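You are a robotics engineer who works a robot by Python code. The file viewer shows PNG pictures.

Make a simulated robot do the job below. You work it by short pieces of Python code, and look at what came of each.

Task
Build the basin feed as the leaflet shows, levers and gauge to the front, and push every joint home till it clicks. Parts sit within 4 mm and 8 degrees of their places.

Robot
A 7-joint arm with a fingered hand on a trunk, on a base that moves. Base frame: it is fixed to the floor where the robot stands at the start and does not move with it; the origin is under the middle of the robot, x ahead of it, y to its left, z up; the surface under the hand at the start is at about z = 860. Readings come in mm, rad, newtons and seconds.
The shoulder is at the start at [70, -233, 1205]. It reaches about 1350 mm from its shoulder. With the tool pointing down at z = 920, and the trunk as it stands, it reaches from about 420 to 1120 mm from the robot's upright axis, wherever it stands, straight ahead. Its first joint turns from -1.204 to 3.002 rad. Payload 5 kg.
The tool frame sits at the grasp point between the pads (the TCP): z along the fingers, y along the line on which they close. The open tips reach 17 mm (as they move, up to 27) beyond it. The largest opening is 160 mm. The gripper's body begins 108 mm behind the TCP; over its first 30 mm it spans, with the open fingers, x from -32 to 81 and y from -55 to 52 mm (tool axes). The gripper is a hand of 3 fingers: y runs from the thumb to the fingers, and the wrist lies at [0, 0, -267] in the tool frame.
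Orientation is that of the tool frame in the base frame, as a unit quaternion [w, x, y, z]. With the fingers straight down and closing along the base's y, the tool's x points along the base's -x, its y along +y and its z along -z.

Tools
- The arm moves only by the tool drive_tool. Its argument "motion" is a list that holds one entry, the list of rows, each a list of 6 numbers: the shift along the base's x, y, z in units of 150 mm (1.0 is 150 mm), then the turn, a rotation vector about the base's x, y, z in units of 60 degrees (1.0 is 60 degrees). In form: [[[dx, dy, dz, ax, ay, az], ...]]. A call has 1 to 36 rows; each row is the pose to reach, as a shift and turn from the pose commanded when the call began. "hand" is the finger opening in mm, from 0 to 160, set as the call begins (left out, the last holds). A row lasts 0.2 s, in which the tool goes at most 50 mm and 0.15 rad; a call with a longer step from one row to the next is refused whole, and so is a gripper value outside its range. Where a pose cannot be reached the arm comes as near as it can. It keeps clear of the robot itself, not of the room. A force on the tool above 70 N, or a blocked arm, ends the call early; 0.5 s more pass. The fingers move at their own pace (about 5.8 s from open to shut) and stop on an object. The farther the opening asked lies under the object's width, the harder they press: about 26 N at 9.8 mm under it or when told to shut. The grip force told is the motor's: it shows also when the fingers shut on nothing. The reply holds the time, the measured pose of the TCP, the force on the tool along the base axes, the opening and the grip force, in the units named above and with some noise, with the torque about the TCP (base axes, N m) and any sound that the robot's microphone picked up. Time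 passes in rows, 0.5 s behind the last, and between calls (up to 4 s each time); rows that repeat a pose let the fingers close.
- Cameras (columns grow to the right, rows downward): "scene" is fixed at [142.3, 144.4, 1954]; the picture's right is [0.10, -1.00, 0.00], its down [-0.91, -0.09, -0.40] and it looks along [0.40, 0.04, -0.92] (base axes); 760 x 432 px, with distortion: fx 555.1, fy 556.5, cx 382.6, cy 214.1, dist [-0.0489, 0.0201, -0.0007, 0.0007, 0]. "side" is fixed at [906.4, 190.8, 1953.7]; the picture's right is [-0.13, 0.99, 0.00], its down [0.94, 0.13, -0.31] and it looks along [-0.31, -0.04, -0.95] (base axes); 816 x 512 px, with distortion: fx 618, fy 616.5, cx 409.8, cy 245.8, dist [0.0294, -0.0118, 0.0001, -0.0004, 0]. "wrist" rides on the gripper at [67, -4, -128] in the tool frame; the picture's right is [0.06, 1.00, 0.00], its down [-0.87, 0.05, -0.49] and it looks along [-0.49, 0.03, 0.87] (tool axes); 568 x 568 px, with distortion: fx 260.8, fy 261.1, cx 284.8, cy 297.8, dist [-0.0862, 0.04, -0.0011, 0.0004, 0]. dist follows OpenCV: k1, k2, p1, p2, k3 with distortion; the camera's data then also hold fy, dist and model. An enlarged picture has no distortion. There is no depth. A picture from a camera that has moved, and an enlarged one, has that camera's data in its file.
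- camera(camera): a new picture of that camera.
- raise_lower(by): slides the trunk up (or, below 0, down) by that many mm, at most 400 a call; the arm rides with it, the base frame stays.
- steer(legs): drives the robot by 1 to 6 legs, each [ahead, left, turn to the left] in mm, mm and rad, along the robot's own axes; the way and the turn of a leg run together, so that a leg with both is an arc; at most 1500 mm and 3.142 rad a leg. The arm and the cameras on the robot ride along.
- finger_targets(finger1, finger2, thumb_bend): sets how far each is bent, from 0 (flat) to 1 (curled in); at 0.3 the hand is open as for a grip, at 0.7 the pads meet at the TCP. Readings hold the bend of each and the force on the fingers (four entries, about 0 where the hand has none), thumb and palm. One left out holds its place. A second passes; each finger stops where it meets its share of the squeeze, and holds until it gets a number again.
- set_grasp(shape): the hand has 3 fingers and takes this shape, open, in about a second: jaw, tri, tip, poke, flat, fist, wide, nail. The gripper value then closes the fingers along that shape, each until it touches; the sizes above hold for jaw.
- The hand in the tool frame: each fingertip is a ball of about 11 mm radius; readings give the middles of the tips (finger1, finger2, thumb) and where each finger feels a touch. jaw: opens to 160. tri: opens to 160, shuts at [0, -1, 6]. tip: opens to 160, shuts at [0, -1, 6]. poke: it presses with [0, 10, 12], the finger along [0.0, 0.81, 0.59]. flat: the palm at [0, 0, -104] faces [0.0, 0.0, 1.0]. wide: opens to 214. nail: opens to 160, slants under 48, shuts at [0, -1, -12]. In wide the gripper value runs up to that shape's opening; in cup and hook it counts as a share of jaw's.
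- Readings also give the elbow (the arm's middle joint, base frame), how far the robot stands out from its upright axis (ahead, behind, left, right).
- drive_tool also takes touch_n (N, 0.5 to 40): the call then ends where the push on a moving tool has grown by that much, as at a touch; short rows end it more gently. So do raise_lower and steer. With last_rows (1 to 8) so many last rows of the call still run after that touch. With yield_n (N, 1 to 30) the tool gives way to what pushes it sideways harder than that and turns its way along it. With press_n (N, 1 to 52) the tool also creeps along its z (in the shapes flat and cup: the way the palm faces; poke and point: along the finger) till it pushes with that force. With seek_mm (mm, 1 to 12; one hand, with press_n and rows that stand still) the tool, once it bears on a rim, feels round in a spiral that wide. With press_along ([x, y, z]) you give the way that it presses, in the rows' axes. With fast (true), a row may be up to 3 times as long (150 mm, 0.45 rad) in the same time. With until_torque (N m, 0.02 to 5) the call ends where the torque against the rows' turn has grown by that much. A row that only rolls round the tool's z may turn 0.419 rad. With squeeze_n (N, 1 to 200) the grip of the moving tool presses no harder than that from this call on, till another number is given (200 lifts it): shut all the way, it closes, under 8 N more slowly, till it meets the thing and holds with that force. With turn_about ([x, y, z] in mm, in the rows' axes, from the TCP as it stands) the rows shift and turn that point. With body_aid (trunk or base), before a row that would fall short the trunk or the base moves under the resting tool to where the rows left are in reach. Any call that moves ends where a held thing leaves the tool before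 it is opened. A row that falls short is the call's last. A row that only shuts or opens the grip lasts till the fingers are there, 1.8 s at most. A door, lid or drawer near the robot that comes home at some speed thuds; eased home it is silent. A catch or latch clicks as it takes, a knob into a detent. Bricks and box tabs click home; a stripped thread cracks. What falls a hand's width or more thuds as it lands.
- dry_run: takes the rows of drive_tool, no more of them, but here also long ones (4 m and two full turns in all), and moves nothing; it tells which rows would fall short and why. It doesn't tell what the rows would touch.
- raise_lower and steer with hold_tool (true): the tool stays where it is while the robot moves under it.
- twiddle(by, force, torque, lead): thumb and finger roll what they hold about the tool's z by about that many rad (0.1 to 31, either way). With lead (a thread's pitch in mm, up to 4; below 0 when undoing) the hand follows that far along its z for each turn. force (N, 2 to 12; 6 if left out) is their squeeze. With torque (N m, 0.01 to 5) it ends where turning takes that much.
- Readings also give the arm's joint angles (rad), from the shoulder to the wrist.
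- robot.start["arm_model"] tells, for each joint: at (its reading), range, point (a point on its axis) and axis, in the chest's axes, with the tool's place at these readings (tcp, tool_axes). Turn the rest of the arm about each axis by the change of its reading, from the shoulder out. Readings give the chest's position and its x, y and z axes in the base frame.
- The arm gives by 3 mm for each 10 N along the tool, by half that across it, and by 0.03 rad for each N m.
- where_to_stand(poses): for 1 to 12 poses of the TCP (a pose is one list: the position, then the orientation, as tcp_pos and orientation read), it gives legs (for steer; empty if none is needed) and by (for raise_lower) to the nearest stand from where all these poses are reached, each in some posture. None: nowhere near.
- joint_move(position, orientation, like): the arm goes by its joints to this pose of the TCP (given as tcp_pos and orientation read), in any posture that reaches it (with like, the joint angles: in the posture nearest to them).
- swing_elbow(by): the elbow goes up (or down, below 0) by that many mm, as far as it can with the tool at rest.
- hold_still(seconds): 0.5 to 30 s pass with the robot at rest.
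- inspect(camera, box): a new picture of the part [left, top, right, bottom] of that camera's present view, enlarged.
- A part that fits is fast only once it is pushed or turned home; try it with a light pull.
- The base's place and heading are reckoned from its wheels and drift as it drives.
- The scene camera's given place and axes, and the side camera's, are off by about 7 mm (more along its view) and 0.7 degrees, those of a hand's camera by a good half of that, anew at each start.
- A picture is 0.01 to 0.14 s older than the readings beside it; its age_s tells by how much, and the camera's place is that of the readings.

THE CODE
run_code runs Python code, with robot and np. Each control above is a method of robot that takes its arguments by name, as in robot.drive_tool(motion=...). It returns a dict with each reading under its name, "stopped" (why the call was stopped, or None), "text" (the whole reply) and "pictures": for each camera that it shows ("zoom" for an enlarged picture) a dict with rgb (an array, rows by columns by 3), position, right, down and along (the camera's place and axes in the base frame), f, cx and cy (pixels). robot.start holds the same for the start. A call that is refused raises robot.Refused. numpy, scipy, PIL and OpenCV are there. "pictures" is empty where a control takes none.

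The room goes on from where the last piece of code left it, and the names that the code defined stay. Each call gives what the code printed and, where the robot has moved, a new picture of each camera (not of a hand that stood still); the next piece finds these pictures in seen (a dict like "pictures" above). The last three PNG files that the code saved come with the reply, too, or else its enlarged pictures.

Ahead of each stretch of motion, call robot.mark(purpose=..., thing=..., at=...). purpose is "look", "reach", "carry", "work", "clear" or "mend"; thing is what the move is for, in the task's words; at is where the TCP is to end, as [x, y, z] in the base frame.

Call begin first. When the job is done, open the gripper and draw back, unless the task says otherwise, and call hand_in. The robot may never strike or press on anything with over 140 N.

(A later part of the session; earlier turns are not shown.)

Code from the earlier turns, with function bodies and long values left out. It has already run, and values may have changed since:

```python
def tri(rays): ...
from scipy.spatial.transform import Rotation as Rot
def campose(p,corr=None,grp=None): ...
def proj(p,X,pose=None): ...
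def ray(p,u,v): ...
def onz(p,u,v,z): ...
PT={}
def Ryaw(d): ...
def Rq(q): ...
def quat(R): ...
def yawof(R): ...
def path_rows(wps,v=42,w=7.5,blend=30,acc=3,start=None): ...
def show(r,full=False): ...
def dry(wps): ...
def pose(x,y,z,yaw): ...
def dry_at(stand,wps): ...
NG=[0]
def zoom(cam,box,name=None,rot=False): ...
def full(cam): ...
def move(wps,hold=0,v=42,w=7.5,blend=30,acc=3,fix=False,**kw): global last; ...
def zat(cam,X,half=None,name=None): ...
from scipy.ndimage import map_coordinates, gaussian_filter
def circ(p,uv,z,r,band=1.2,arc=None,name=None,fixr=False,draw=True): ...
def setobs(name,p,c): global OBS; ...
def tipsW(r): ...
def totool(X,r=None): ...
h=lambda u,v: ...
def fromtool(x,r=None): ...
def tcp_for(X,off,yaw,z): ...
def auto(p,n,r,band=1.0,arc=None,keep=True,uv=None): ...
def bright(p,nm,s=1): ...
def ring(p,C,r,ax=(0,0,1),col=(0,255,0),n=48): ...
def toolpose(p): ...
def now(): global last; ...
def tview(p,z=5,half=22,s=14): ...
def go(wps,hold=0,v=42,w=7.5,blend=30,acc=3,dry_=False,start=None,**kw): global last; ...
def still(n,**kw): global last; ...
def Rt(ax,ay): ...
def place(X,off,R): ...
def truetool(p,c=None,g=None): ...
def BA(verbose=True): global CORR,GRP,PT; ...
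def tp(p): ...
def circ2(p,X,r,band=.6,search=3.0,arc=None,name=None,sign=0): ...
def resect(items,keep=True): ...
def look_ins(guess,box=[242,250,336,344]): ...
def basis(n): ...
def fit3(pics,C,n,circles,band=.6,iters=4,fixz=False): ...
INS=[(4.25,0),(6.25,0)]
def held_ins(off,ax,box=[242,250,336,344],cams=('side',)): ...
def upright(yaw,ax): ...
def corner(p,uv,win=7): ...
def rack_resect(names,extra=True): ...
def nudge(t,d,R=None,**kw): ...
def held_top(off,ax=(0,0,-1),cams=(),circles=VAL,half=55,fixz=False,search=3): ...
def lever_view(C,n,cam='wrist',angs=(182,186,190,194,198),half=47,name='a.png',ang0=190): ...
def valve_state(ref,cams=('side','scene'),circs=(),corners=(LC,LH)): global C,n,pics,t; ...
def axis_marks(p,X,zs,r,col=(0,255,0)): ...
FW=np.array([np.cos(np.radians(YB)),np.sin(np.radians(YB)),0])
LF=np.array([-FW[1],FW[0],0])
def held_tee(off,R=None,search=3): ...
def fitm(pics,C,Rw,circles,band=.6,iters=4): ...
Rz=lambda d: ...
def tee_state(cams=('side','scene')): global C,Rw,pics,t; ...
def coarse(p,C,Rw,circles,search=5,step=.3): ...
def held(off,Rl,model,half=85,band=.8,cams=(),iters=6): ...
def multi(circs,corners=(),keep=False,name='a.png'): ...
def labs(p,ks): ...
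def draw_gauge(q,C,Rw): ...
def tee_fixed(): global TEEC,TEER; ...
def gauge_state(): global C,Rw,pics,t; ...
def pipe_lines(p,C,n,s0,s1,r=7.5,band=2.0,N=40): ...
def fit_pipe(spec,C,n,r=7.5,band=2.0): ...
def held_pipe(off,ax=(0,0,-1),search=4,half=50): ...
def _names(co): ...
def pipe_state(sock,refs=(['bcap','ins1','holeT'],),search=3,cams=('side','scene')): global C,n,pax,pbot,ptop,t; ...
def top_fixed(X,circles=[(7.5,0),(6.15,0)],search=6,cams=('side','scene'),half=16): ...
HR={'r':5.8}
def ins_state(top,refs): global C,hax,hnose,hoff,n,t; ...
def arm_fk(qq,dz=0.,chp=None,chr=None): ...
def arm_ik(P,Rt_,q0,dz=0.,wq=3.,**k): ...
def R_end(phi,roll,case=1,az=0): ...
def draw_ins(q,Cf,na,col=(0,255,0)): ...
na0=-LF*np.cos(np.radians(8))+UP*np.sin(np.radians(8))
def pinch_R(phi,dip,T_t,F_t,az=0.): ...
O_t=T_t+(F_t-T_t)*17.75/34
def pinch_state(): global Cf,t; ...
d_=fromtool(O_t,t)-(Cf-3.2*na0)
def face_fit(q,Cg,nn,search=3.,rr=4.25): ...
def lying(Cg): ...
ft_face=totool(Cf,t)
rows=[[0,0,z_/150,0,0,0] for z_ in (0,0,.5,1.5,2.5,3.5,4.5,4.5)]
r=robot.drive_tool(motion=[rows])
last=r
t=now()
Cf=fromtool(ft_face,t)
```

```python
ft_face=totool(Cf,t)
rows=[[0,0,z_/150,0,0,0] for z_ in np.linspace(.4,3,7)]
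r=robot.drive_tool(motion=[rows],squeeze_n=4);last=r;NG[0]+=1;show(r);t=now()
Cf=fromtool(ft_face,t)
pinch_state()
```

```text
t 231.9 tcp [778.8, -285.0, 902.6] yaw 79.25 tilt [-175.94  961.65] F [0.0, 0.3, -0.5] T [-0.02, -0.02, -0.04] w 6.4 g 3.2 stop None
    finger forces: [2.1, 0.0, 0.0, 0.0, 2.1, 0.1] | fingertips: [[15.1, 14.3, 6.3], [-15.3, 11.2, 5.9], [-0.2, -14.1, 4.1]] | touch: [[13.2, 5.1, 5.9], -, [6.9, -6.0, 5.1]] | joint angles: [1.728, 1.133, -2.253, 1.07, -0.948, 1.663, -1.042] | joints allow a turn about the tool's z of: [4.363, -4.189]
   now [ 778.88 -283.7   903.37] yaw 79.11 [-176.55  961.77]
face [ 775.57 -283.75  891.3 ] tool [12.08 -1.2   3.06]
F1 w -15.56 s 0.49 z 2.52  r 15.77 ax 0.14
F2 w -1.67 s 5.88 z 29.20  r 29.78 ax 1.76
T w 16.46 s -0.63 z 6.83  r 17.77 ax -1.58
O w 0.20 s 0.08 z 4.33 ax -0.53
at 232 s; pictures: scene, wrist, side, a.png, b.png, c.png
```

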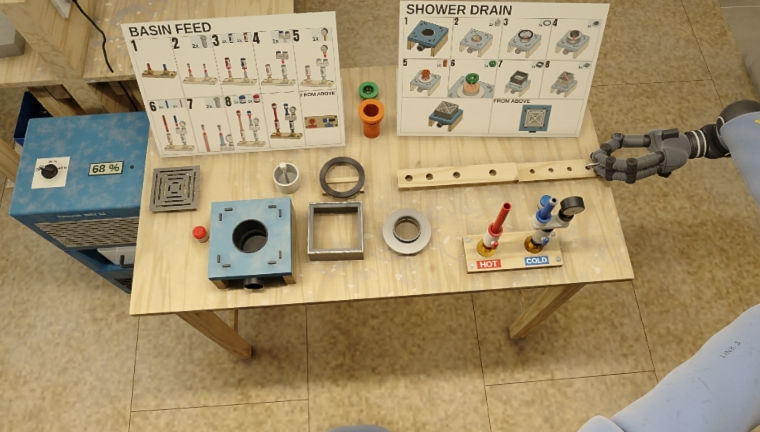

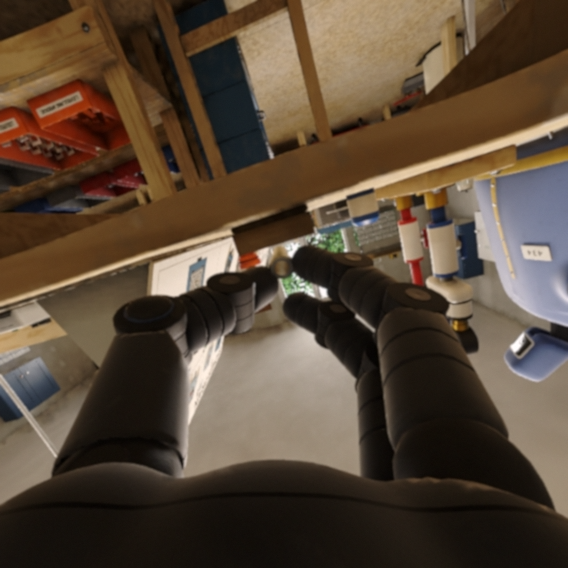

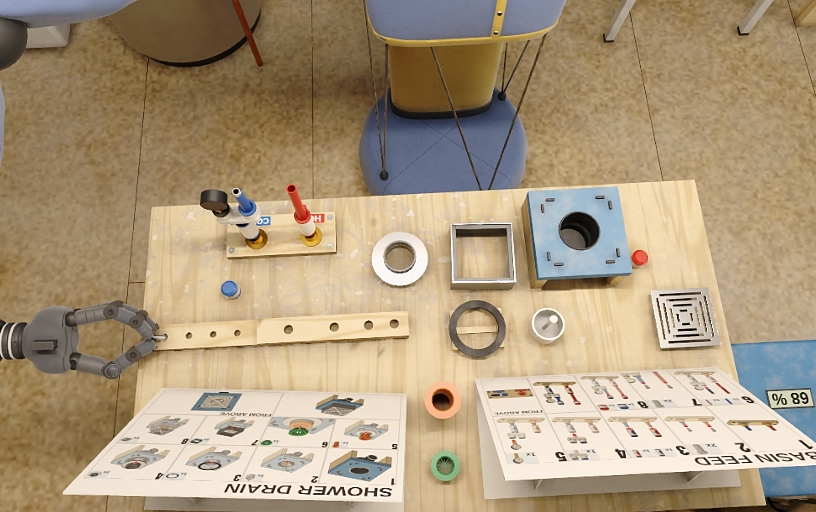

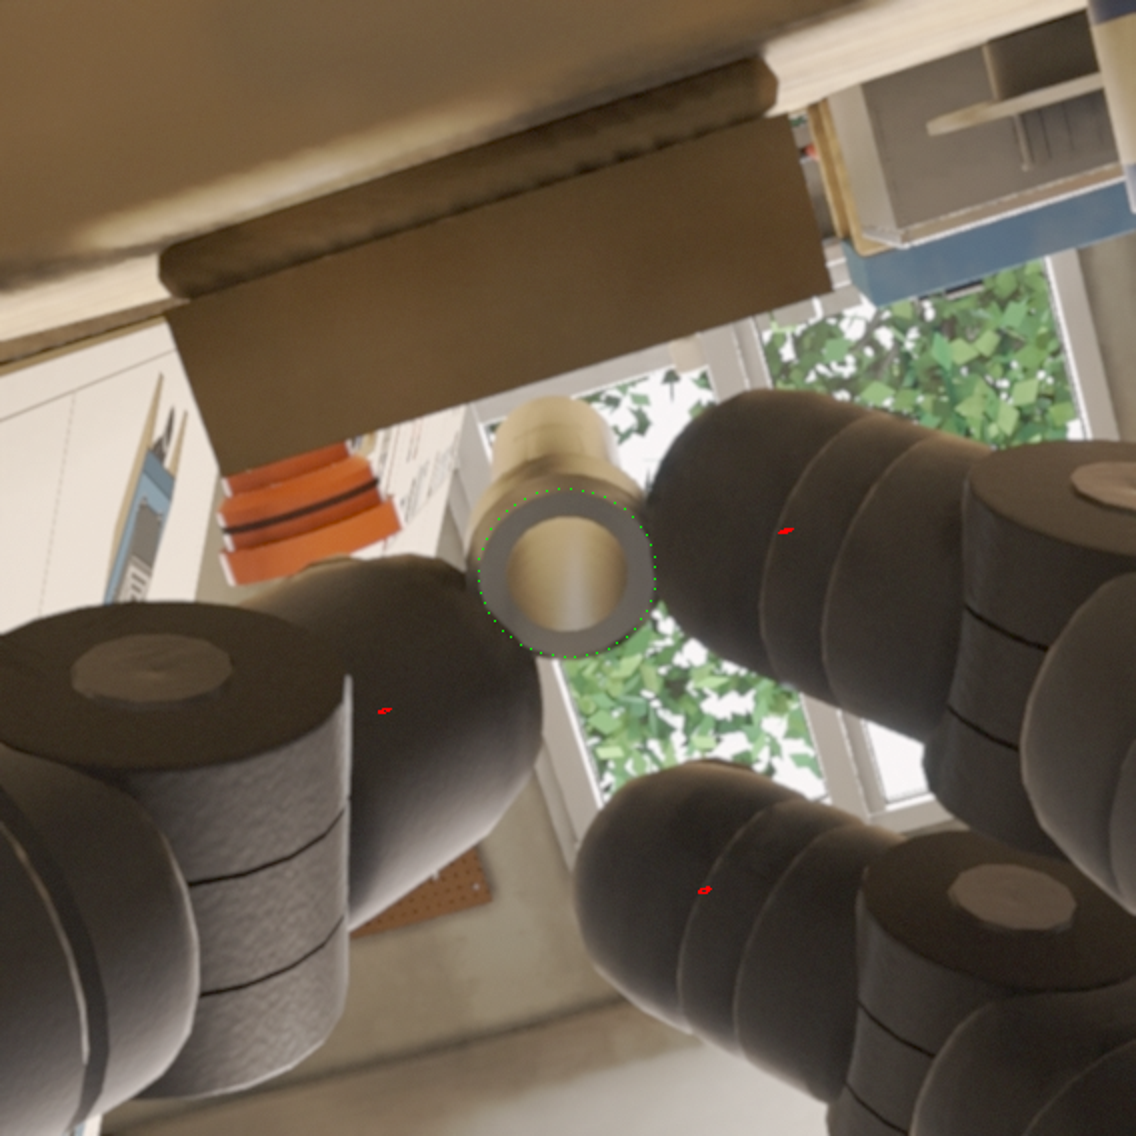

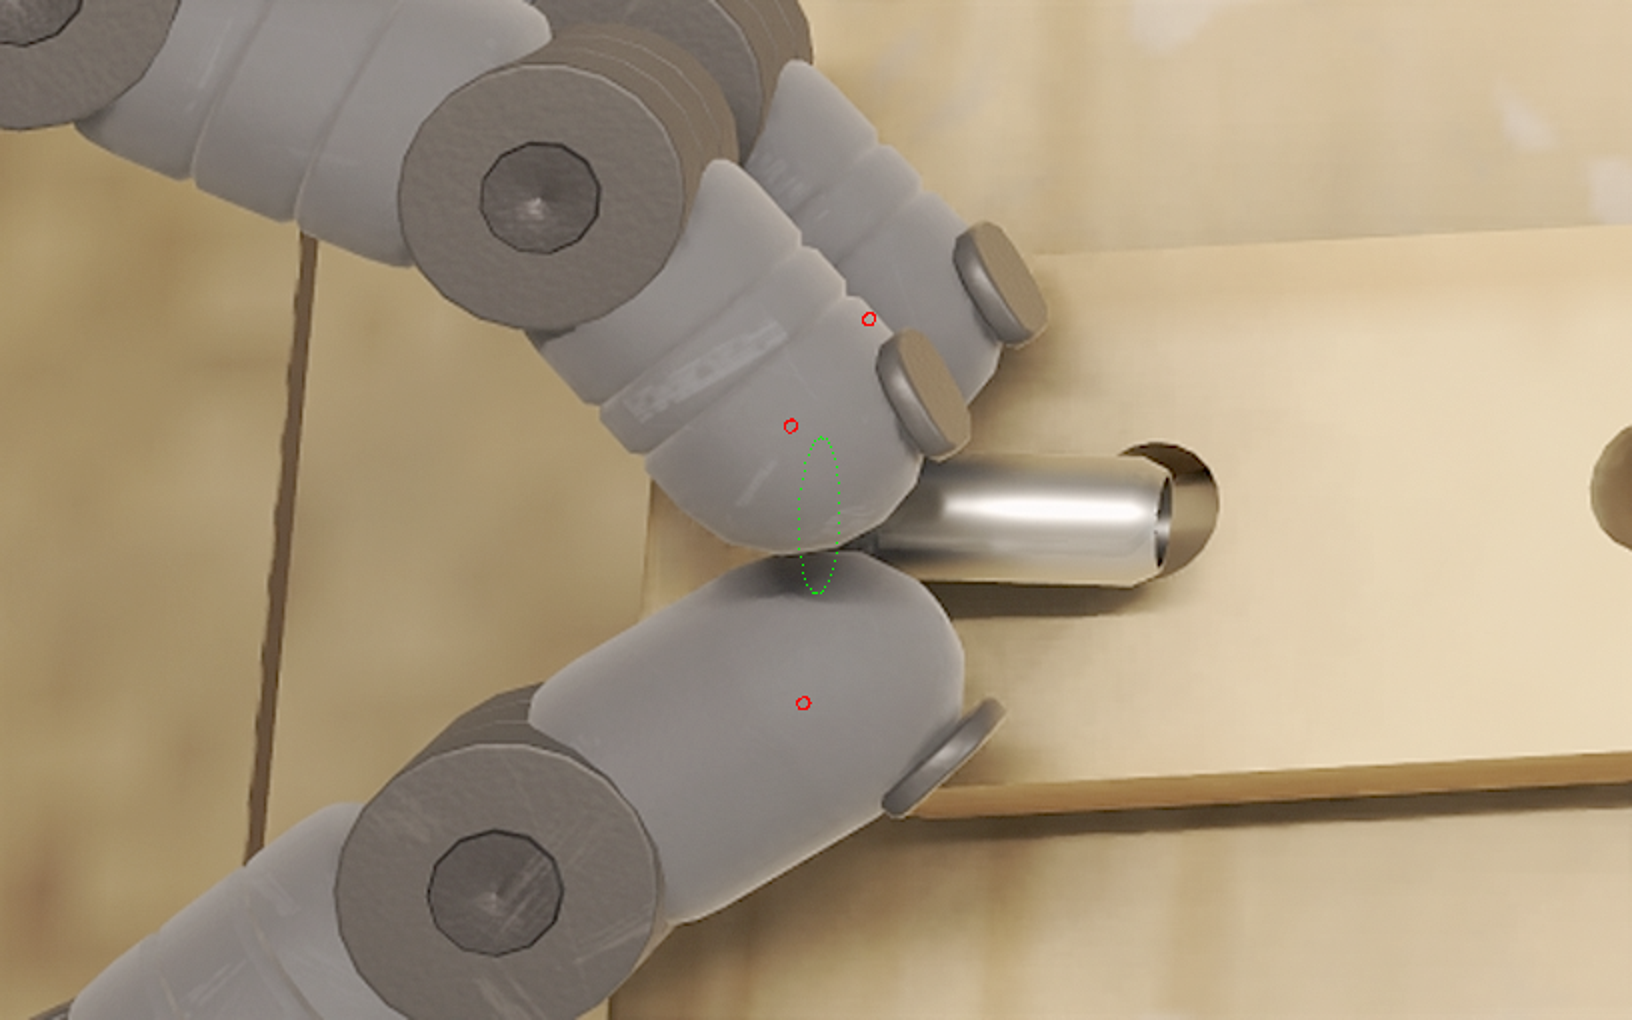

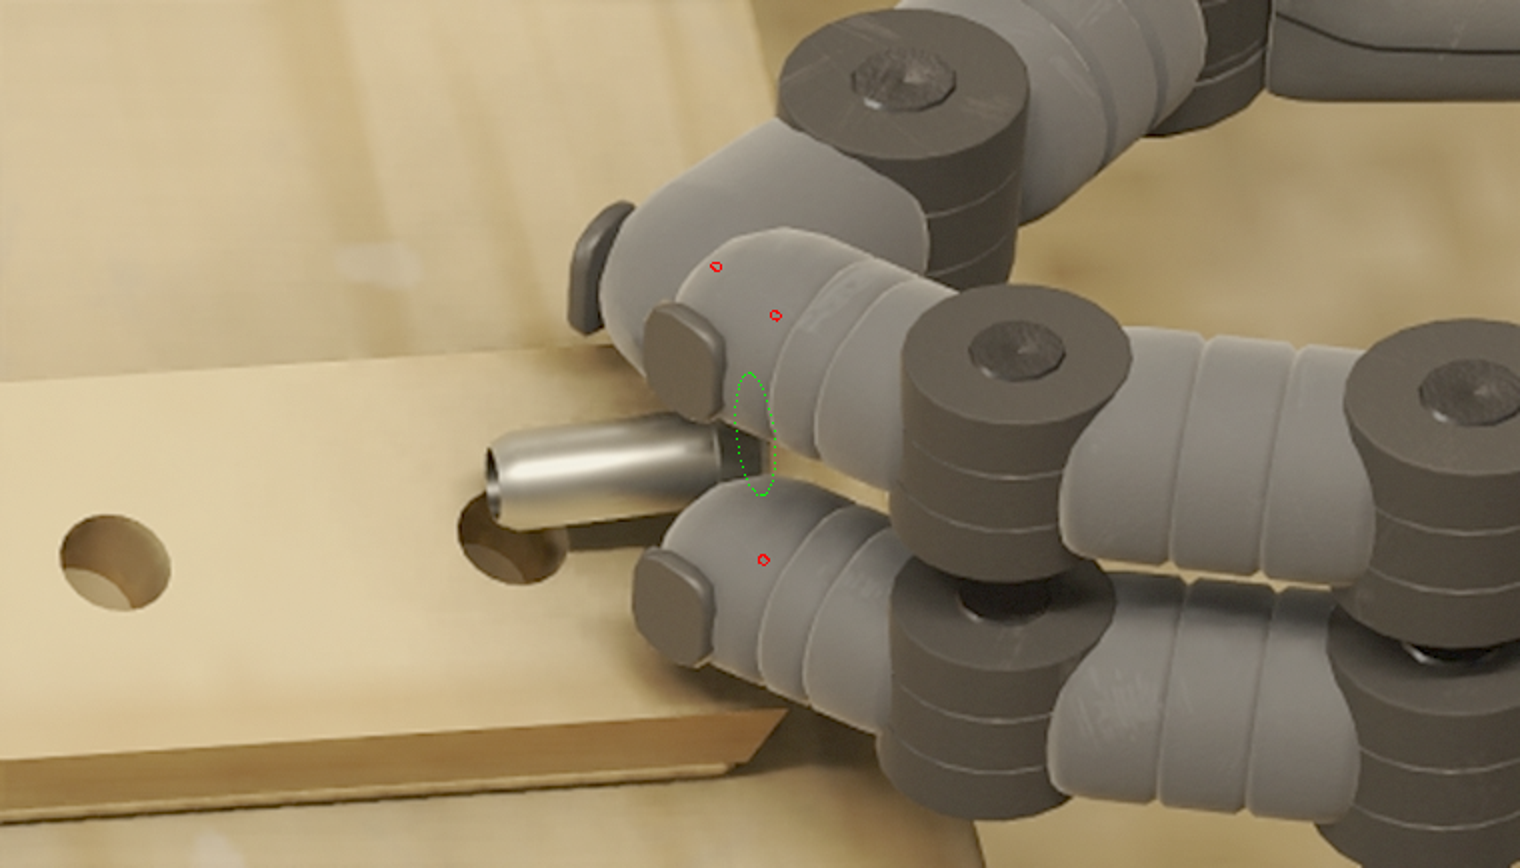

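```python
Rc=Rq(t['orientation']);ft_face=totool(Cf,t)
R=Ryaw(100.05)
Rmid=(Rot.from_rotvec(Rot.from_matrix(R@Rc.T).as_rotvec()*.2)*Rot.from_matrix(Rc)).as_matrix()
wps=[place(Cf+10*LF+[0,0,12],ft_face,Rmid),place(PT['hol2']+[0,0,42],ft_face,R)]
go(wps,v=8,w=4,blend=10,acc=4,dry_=True,start=t)
robot.mark(purpose='carry',thing='insert',at=place(PT['rpipe2']+[0,0,14],ft_face,R)[0].tolist())
go(wps,v=8,w=4,blend=10,acc=4,start=t)
def held_ins2(off,ax,search=3):
    tt=tp(full('wrist'));Rr_=Rq(tt['orientation']);X_=fromtool(off,tt)
    q=zat('wrist',X_-8*(Rr_@ax),47)
    Cq=face_fit(q,X_,Rr_@ax,search)
    Cq,nq=fit3([q],Cq,Rr_@ax,INS,fixz=True,band=.5)
    print('   in tool',totool(Cq,tt),nq@Rr_*100);return q,Cq,nq,tt
q,C,n,t=held_ins2(ft_face,np.array([0,0,-1.]))
ps=[q,zat('side',C-[0,0,12],22),zat('scene',C-[0,0,12],20)]
for q,nm in zip(ps,'abc'):
    ring(q,C,6.3,n,col=(255,0,0));ring(q,C-23.5*n,5.15,n);bright(q,nm+'.png',2 if nm=='a' else 1)
```

```text
24 every row is in reach
fingertips at the last pose, as now bent (base frame): [[739.0, -187.0, 914.0], [737.0, -157.0, 914.0], [764.0, -168.0, 916.0]]
24 rows; aim [ 752.1  -169.39  920.96]
t 237.1 tcp [750.9, -169.0, 919.3] yaw 100.46 tilt [1.02 4.35] F [0.7, 1.2, -0.2] T [-0.01, -0.01, 0.0] w 6.4 g 3.2 stop None
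    finger forces: [1.8, 0.1, 0.0, 0.0, 2.1, 0.0] | fingertips: [[15.1, 14.3, 6.3], [-15.3, 11.2, 5.9], [-0.2, -14.1, 4.1]] | touch: [[13.3, 4.6, 6.2], -, [6.7, -6.5, 5.2]] | joint angles: [2.169, 0.993, -2.264, 1.806, -1.325, 0.26, -0.841] | joints allow a turn about the tool's z of: [3.84, -2.094]
   now [ 751.59 -168.57  919.67] yaw 100.45 [-0.69  5.52]
   err [-0.51  0.82 -1.29] [5.53 0.67 7.02]
fit3 C [ 754.98 -180.22  916.55] axis [-3.99 -3.46 99.86] tilt 3.0 dr [0.01 0.04] mad 0.012
   in tool [12.09 -1.22  3.06] [  2.12   4.52 -99.88]
at 237 s; pictures: scene, wrist, side, a.png, b.png, c.png
```

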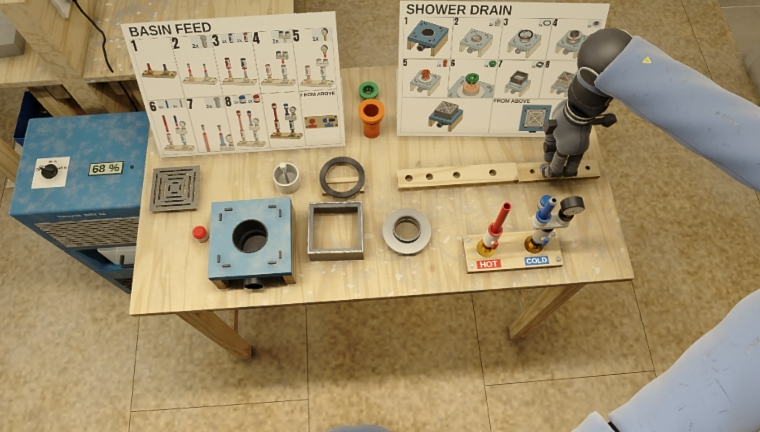

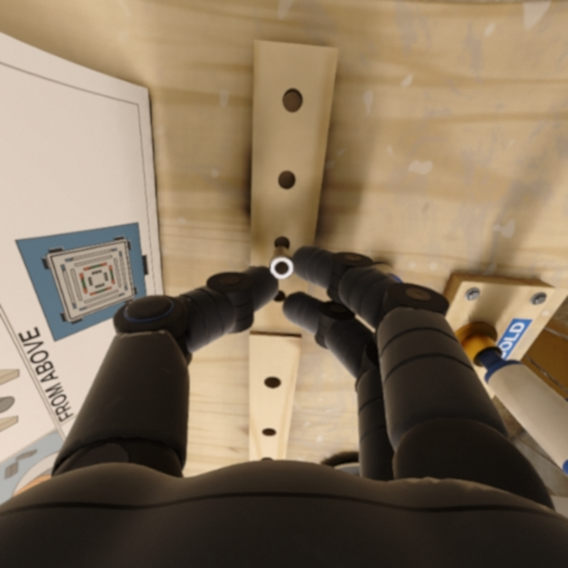

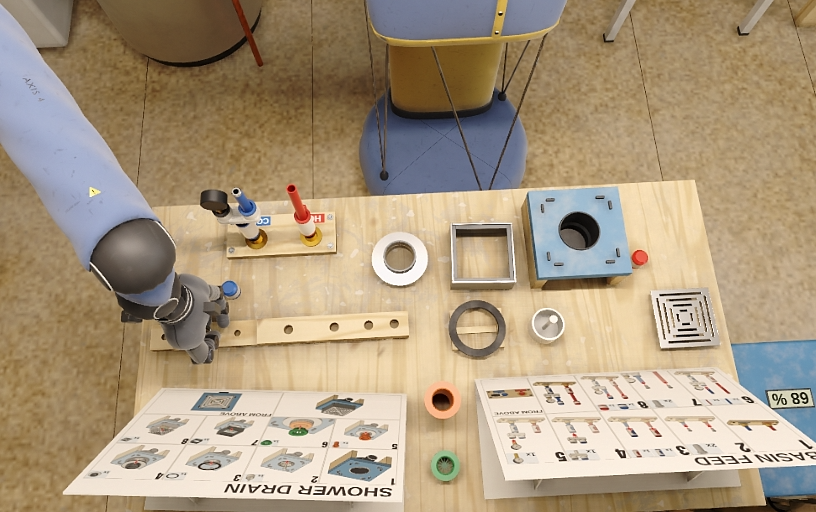

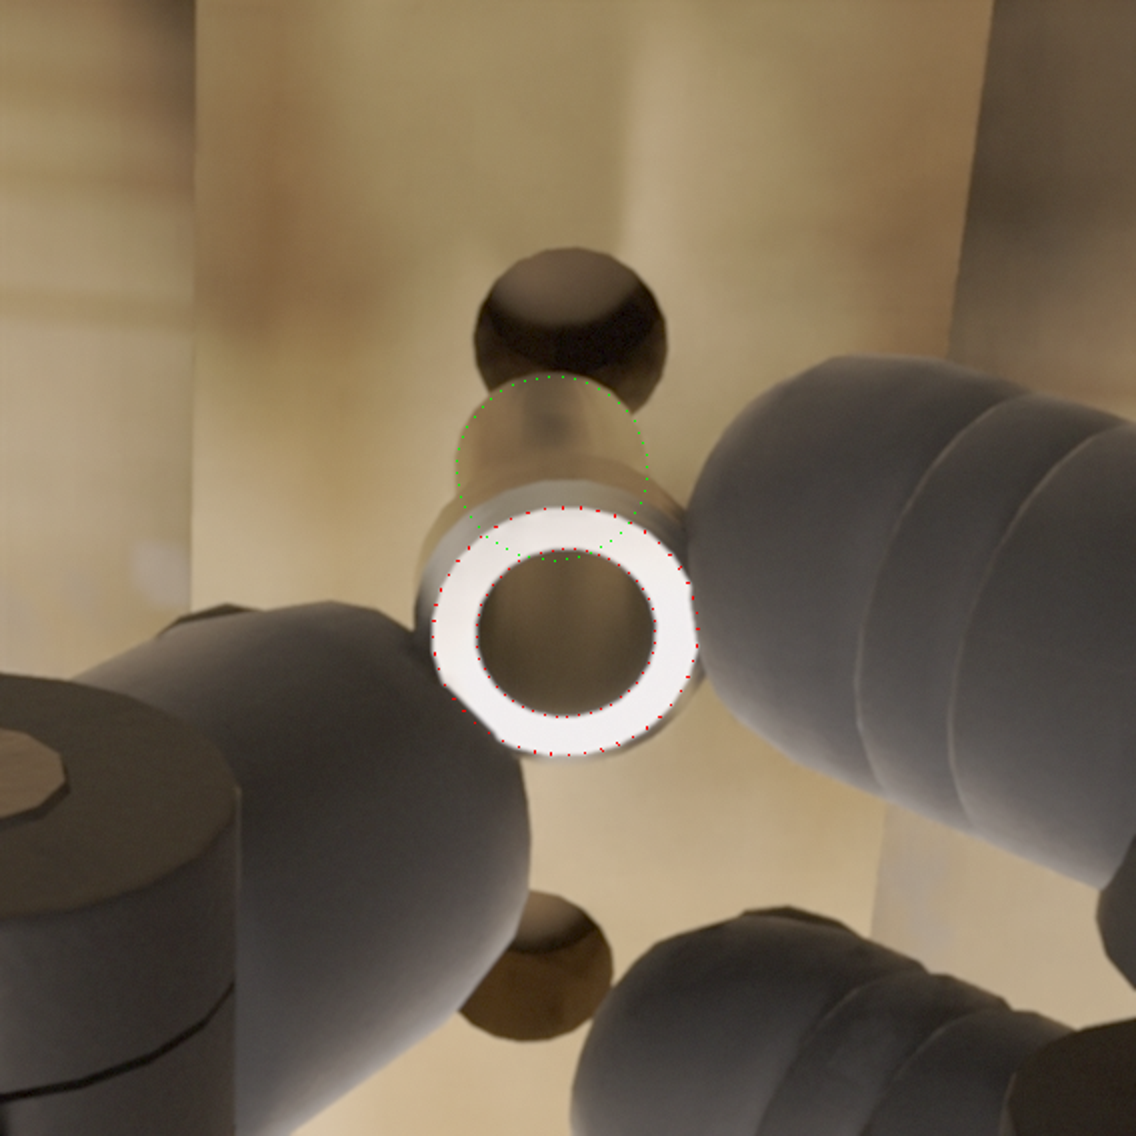

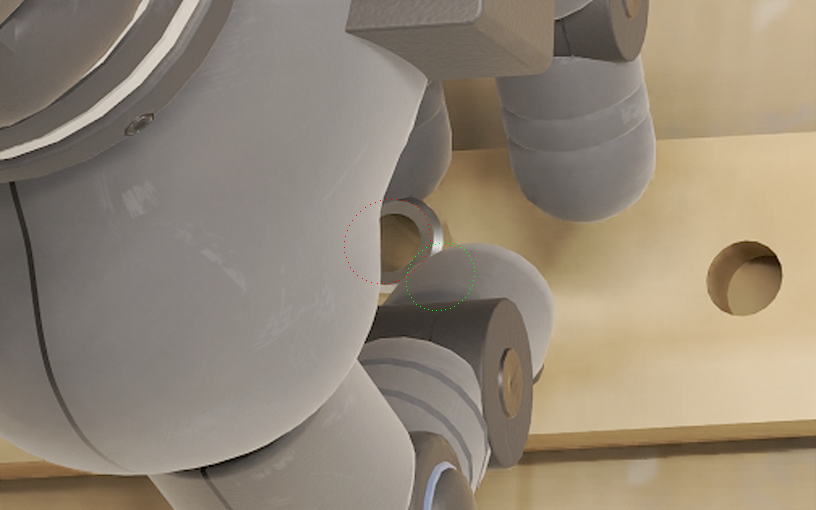

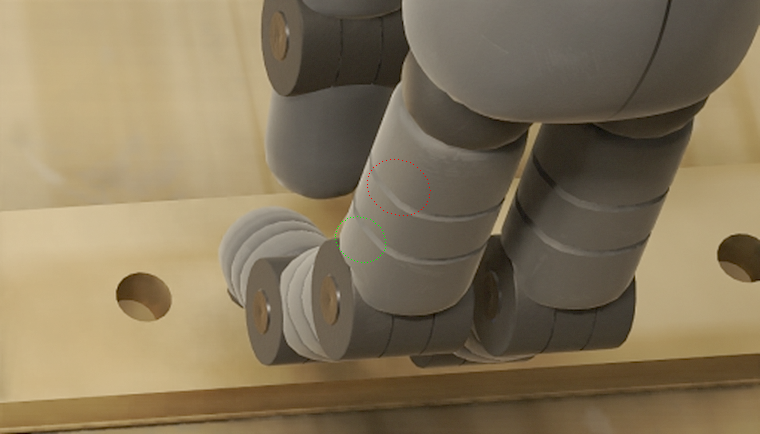

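```python
Rc=Rq(t['orientation']);hoff=totool(C,t);hax=n@Rc;IL=26.;hnose=hoff-IL*hax
RT,rn=top_fixed(PT['rpipe2'],search=3);print(RT-PT['rpipe2']);PT['rpipe2']=RT.copy()
Ru=upright(100.1,hax);assert abs(yawof(Ru)-100)<1
H,_=place(PT['rpipe2']+[0,0,7],hnose,Ru)
p0=t['tcp_pos']
wps=[(p0+30*LF+[0,0,22],Rc),(np.array([672,-30,1128.]),Ru),(H+[0,0,14],Ru),(H,Ru)]
go(wps,v=13,blend=40,acc=3,dry_=True,start=t);print(H)
```

```text
None side C [ 553.06  -39.63 1091.88] r 7.49 uv [402.4 261.4] mad 0.02
None scene C [ 552.83  -39.4  1091.88] r 7.56 uv [380.74 220.  ] mad 0.03
tri [ 552.97  -39.58 1091.63] [array([ 0.01, -0.11,  0.03]), array([-0.01,  0.11, -0.03])]
fit3 C [ 552.93  -39.53 1091.85] axis [-2.18 -2.82 99.94] tilt 2.0 dr [ 0.12 -0.06 -0.01  0.03] mad 0.055
[-0.   -0.02 -0.03]
33 every row is in reach
fingertips at the last pose, as now bent (base frame): [[537.0, -47.0, 1123.0], [535.0, -17.0, 1122.0], [562.0, -27.0, 1124.0]]
[ 549.73  -27.76 1127.7 ]
at 237 s; pictures: scene, wrist, side, b.png, c.png
```

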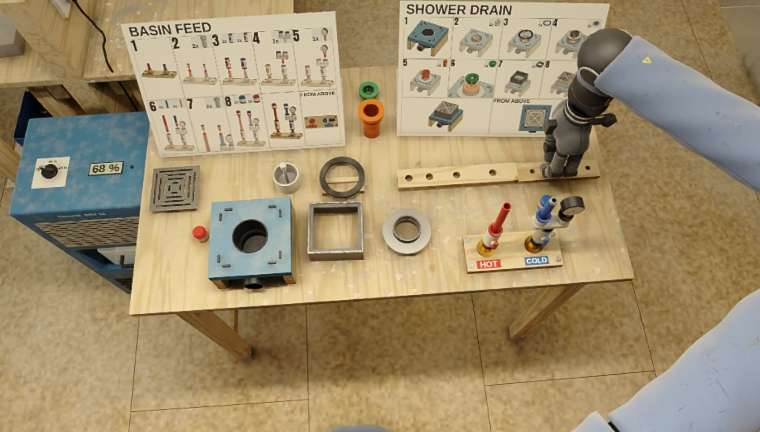

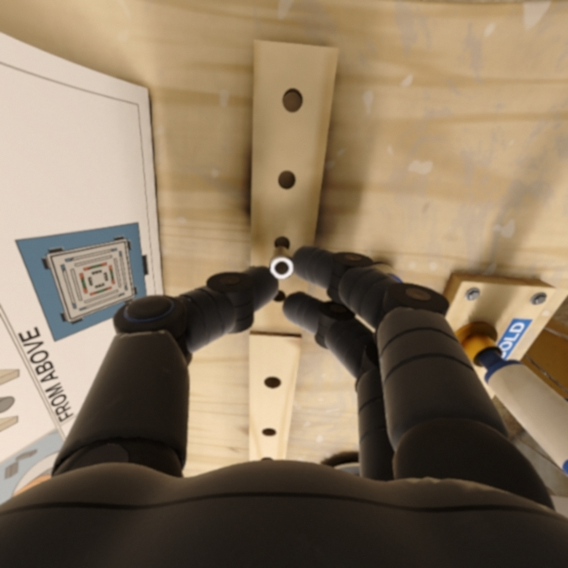

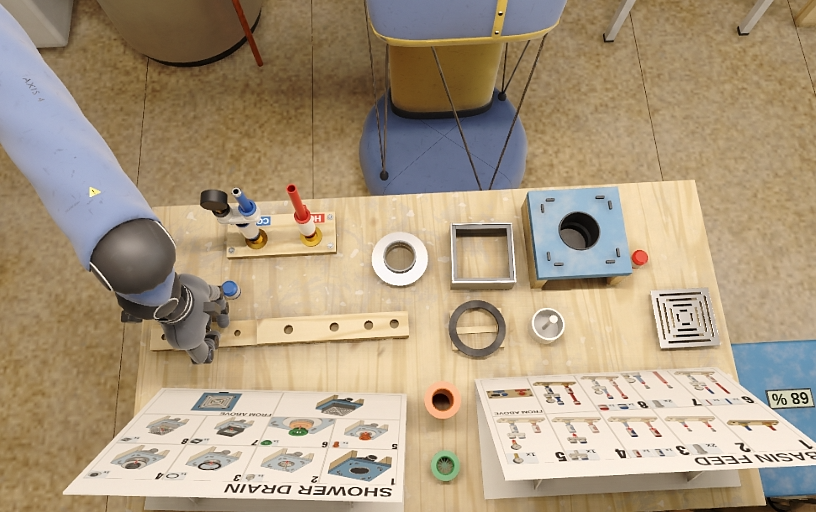

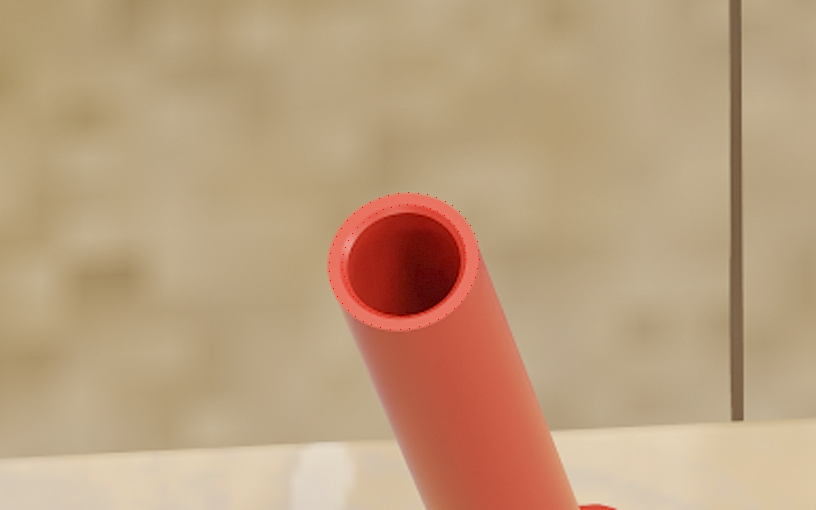

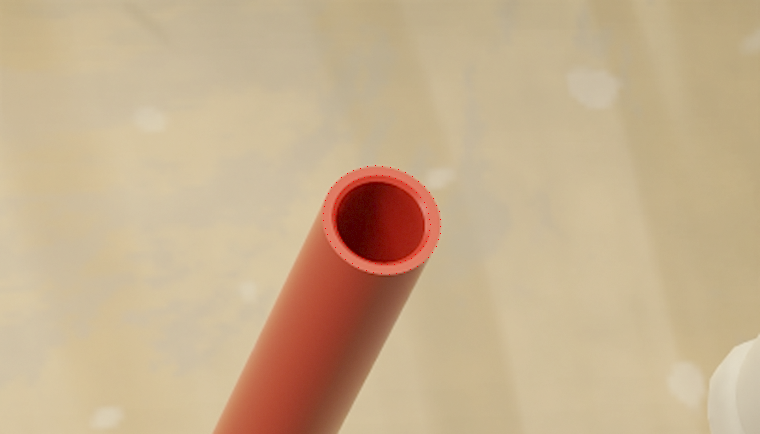

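```python
go(wps,v=13,blend=40,acc=3,start=t,hold=1)
REFH=(['bcap','holeT'],[['Lc_fr','Lc_nr']])
REFH=(['bcap','holeT',('hol1',HR)],)
def ins_state2(top,refs):
    global t,C,n,hoff,hax,hnose,TOPW
    t=multi(*refs)
    q,C,n,t=held_ins2(hoff,hax,2)
    hoff=totool(C,t);hax=n@Rq(t['orientation']);hnose=hoff-IL*hax
    TOPW,_,_=circ2(q,top,7.5,.5,2,arc=(190,370),name='pipe')
    print('nose-top',C-IL*n-top,'by wrist',C-IL*n-TOPW,'head-top',C-top)
    ps=[q,zat('side',C-[0,0,16],22),zat('scene',C-[0,0,16],20)]
    for q,nm in zip(ps,'abc'):
        ring(q,top,7.5,col=(0,255,255));ring(q,C-23.8*n,5.15,n);bright(q,nm+'.png',2 if nm=='a' else 1)
ins_state2(PT['rpipe2'],REFH)
```

```text
34 rows; aim [ 549.73  -27.76 1127.7 ]
t 244.1 tcp [549.1, -28.6, 1126.5] yaw 100.07 tilt [-43.62 -36.49] F [-0.6, -0.1, -1.0] T [0.01, -0.05, -0.02] w 6.4 g 3.1 stop None
    finger forces: [2.0, 0.1, 0.1, 0.1, 2.1, 0.1] | fingertips: [[15.1, 14.3, 6.3], [-15.3, 11.2, 5.9], [-0.2, -14.1, 4.1]] | touch: [[12.9, 5.4, 6.2], -, [7.1, -6.1, 5.2]] | joint angles: [2.613, 0.838, -2.236, 2.224, -1.384, 0.646, -0.367] | joints allow a turn about the tool's z of: [3.316, -2.618]
   now [ 549.4   -28.12 1127.38] yaw 99.93 [-42.42 -36.31]
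   err [-0.32 -0.36 -0.32] [-7.65  1.55 -2.9 ]
bcap wrist C [ 673.11 -168.06  891.62] r 10.01 uv [282.14 274.03] mad 0.02
holeT wrist C [732.8  -51.24 881.1 ] r 8.18 uv [284.66 281.92] mad 0.02
hol1 wrist C [ 748.14 -139.99  875.9 ] r 5.67 uv [278.98 278.63] mad 0.02
resect [ 0.02  0.17  0.15  0.05  0.42 -0.61] res [-0.18  0.2   0.66  0.12 -0.3  -0.28] 
   true [ 549.27  -27.93 1127.33] yaw 99.97 [-42.47 -36.38]
fit3 C [ 552.42  -39.7  1124.56] axis [ 0.64  0.77 99.99] tilt 0.6 dr [0.01 0.05] mad 0.011
   in tool [12.05 -1.21  3.05] [  2.2    4.05 -99.89]
pipe wrist C [ 552.72  -39.75 1091.85] r 7.49 uv [276.05 208.88] mad 0.01
nose-top [-0.68 -0.36  6.72] by wrist [-0.47 -0.14  6.72] head-top [-0.51 -0.17 32.71]
at 244 s; pictures: scene, wrist, side, a.png, b.png, c.png
```

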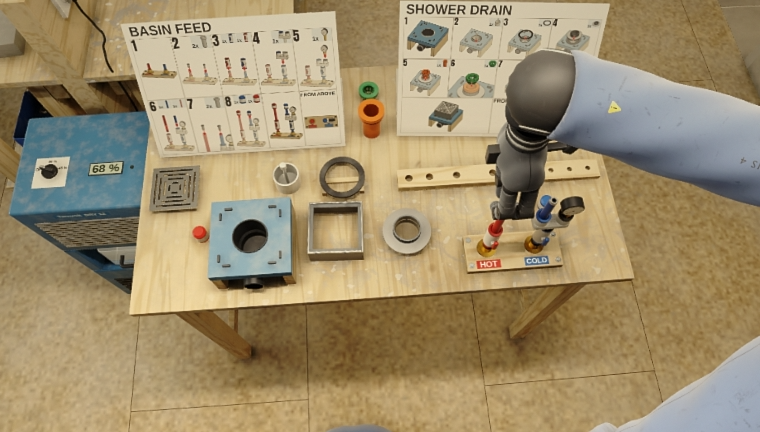

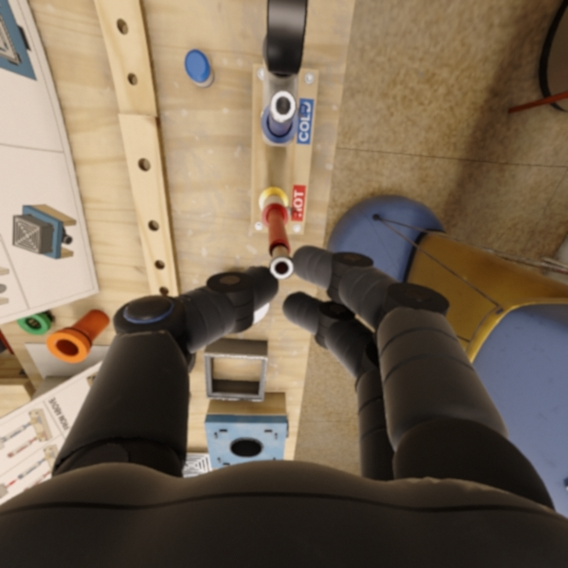

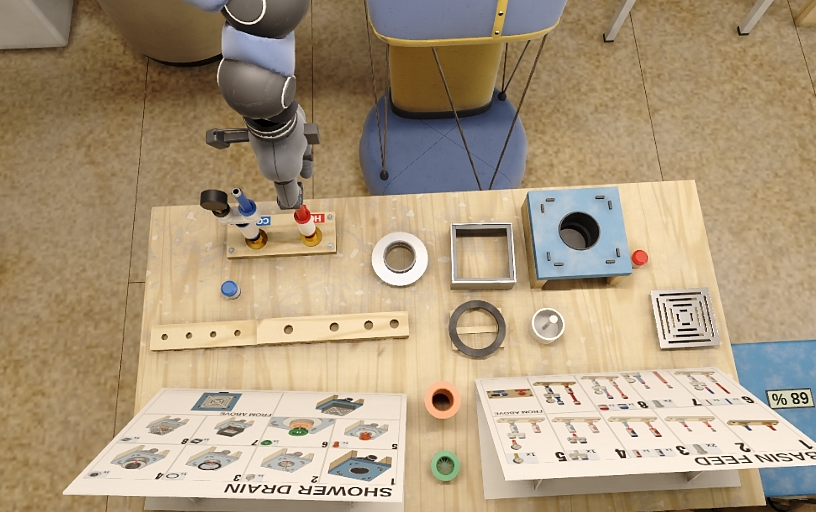

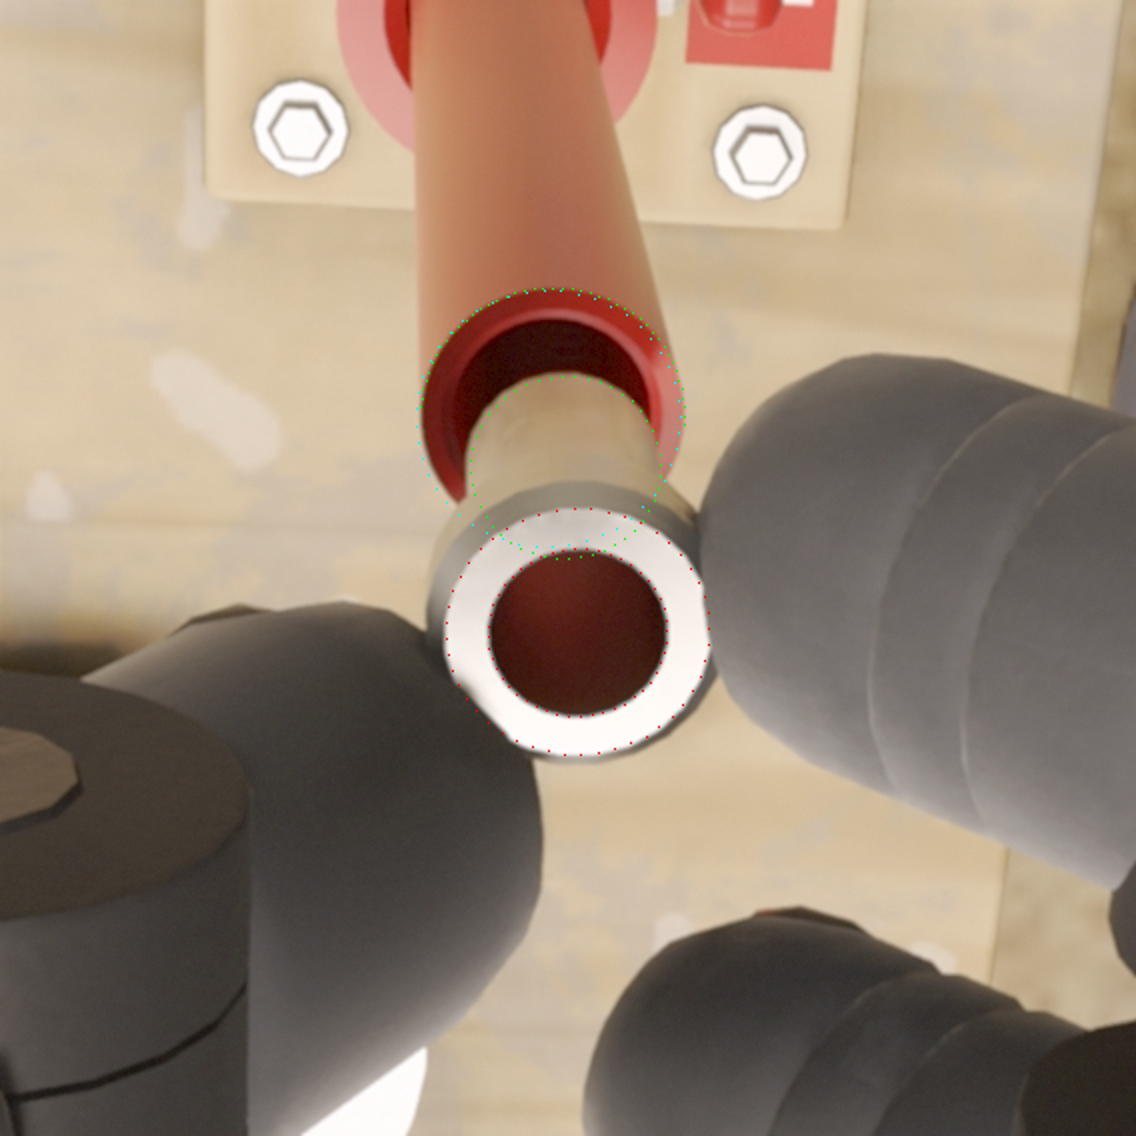

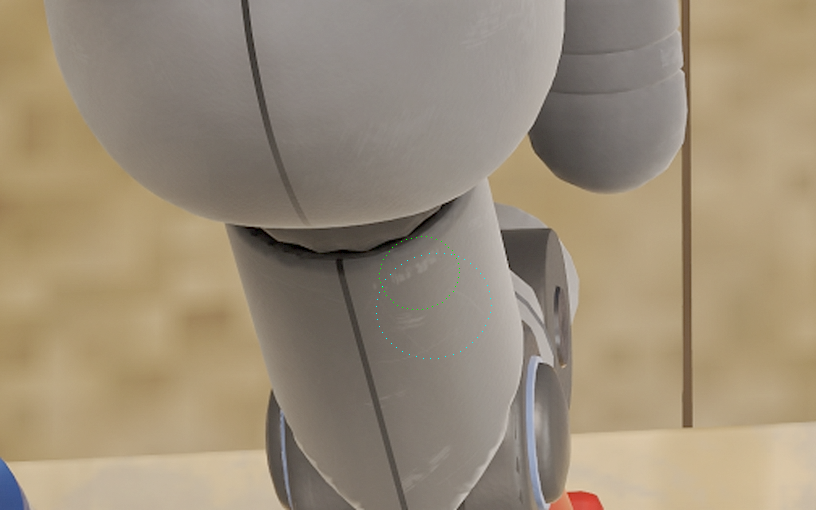

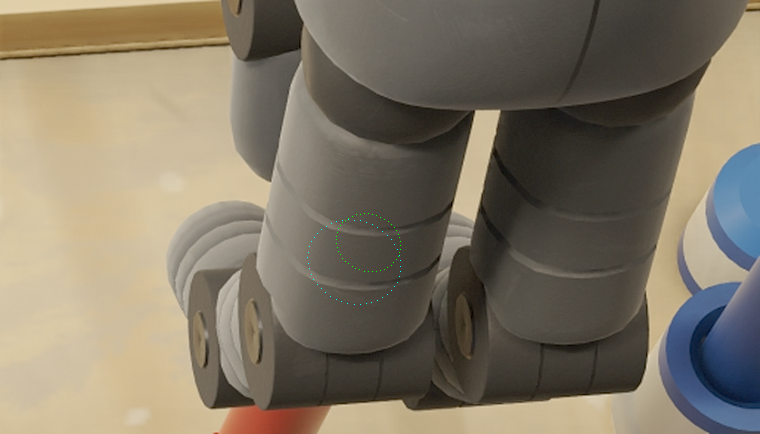

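```python
nudge(t,[.25,.1,-6],v=2.5)
ins_state2(PT['rpipe2'],REFH)
e=C-IL*n-TOPW
if np.hypot(*e[:2])<.9 and abs(n[2])>.999:
    nudge(t,[-.6*e[0]+.1,-.6*e[1]-.1,-11-e[2]],v=2.5,touch_n=2.5)
    ins_state2(PT['rpipe2'],REFH)
```

```text
4 rows; aim [ 549.52  -27.83 1121.33]
t 245.2 tcp [549.2, -30.5, 1121.8] yaw 100.07 tilt [-43.62 -36.49] F [-0.2, -0.1, 0.0] T [0.0, 0.01, -0.05] w 6.4 g 2.9 stop None
    finger forces: [2.0, 0.0, 0.0, 0.0, 2.1, 0.1] | fingertips: [[15.1, 14.3, 6.3], [-15.3, 11.2, 5.9], [-0.2, -14.1, 4.1]] | touch: [[13.0, 4.9, 6.3], -, [6.7, -6.5, 4.6]] | joint angles: [2.606, 0.841, -2.236, 2.229, -1.381, 0.637, -0.363] | joints allow a turn about the tool's z of: [3.316, -2.618]
   now [ 548.86  -29.61 1122.29] yaw 100.01 [-42.05 -36.06]
   err [-0.66 -1.78  0.97] [ 0.34 -0.4   0.75]
bcap wrist C [ 673.06 -168.77  891.62] r 10.02 uv [285.04 267.99] mad 0.01
holeT wrist C [732.63 -51.83 881.1 ] r 8.18 uv [285.09 278.98] mad 0.03
hol1 wrist C [ 748.11 -140.59  875.9 ] r 5.68 uv [282.21 273.96] mad 0.03
resect [-0.15  0.43  0.46 -0.65 -0.08 -0.4 ] res [-0.18  0.48  0.45  0.04 -0.21 -0.43] 
   true [ 548.85  -28.91 1122.12] yaw 100.03 [-41.94 -35.37]
fit3 C [ 552.02  -40.67 1119.35] axis [  0.48   0.73 100.  ] tilt 0.5 dr [0.01 0.05] mad 0.012
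   in tool [12.05 -1.21  3.05] [  2.12   4.15 -99.89]
pipe wrist C [ 552.48  -39.98 1091.85] r 7.48 uv [274.62 229.29] mad 0.01
nose-top [-1.04 -1.33  1.5 ] by wrist [-0.58 -0.88  1.5 ] head-top [-0.91 -1.14 27.5 ]
at 245 s; pictures: scene, wrist, side, a.png, b.png, c.png
```

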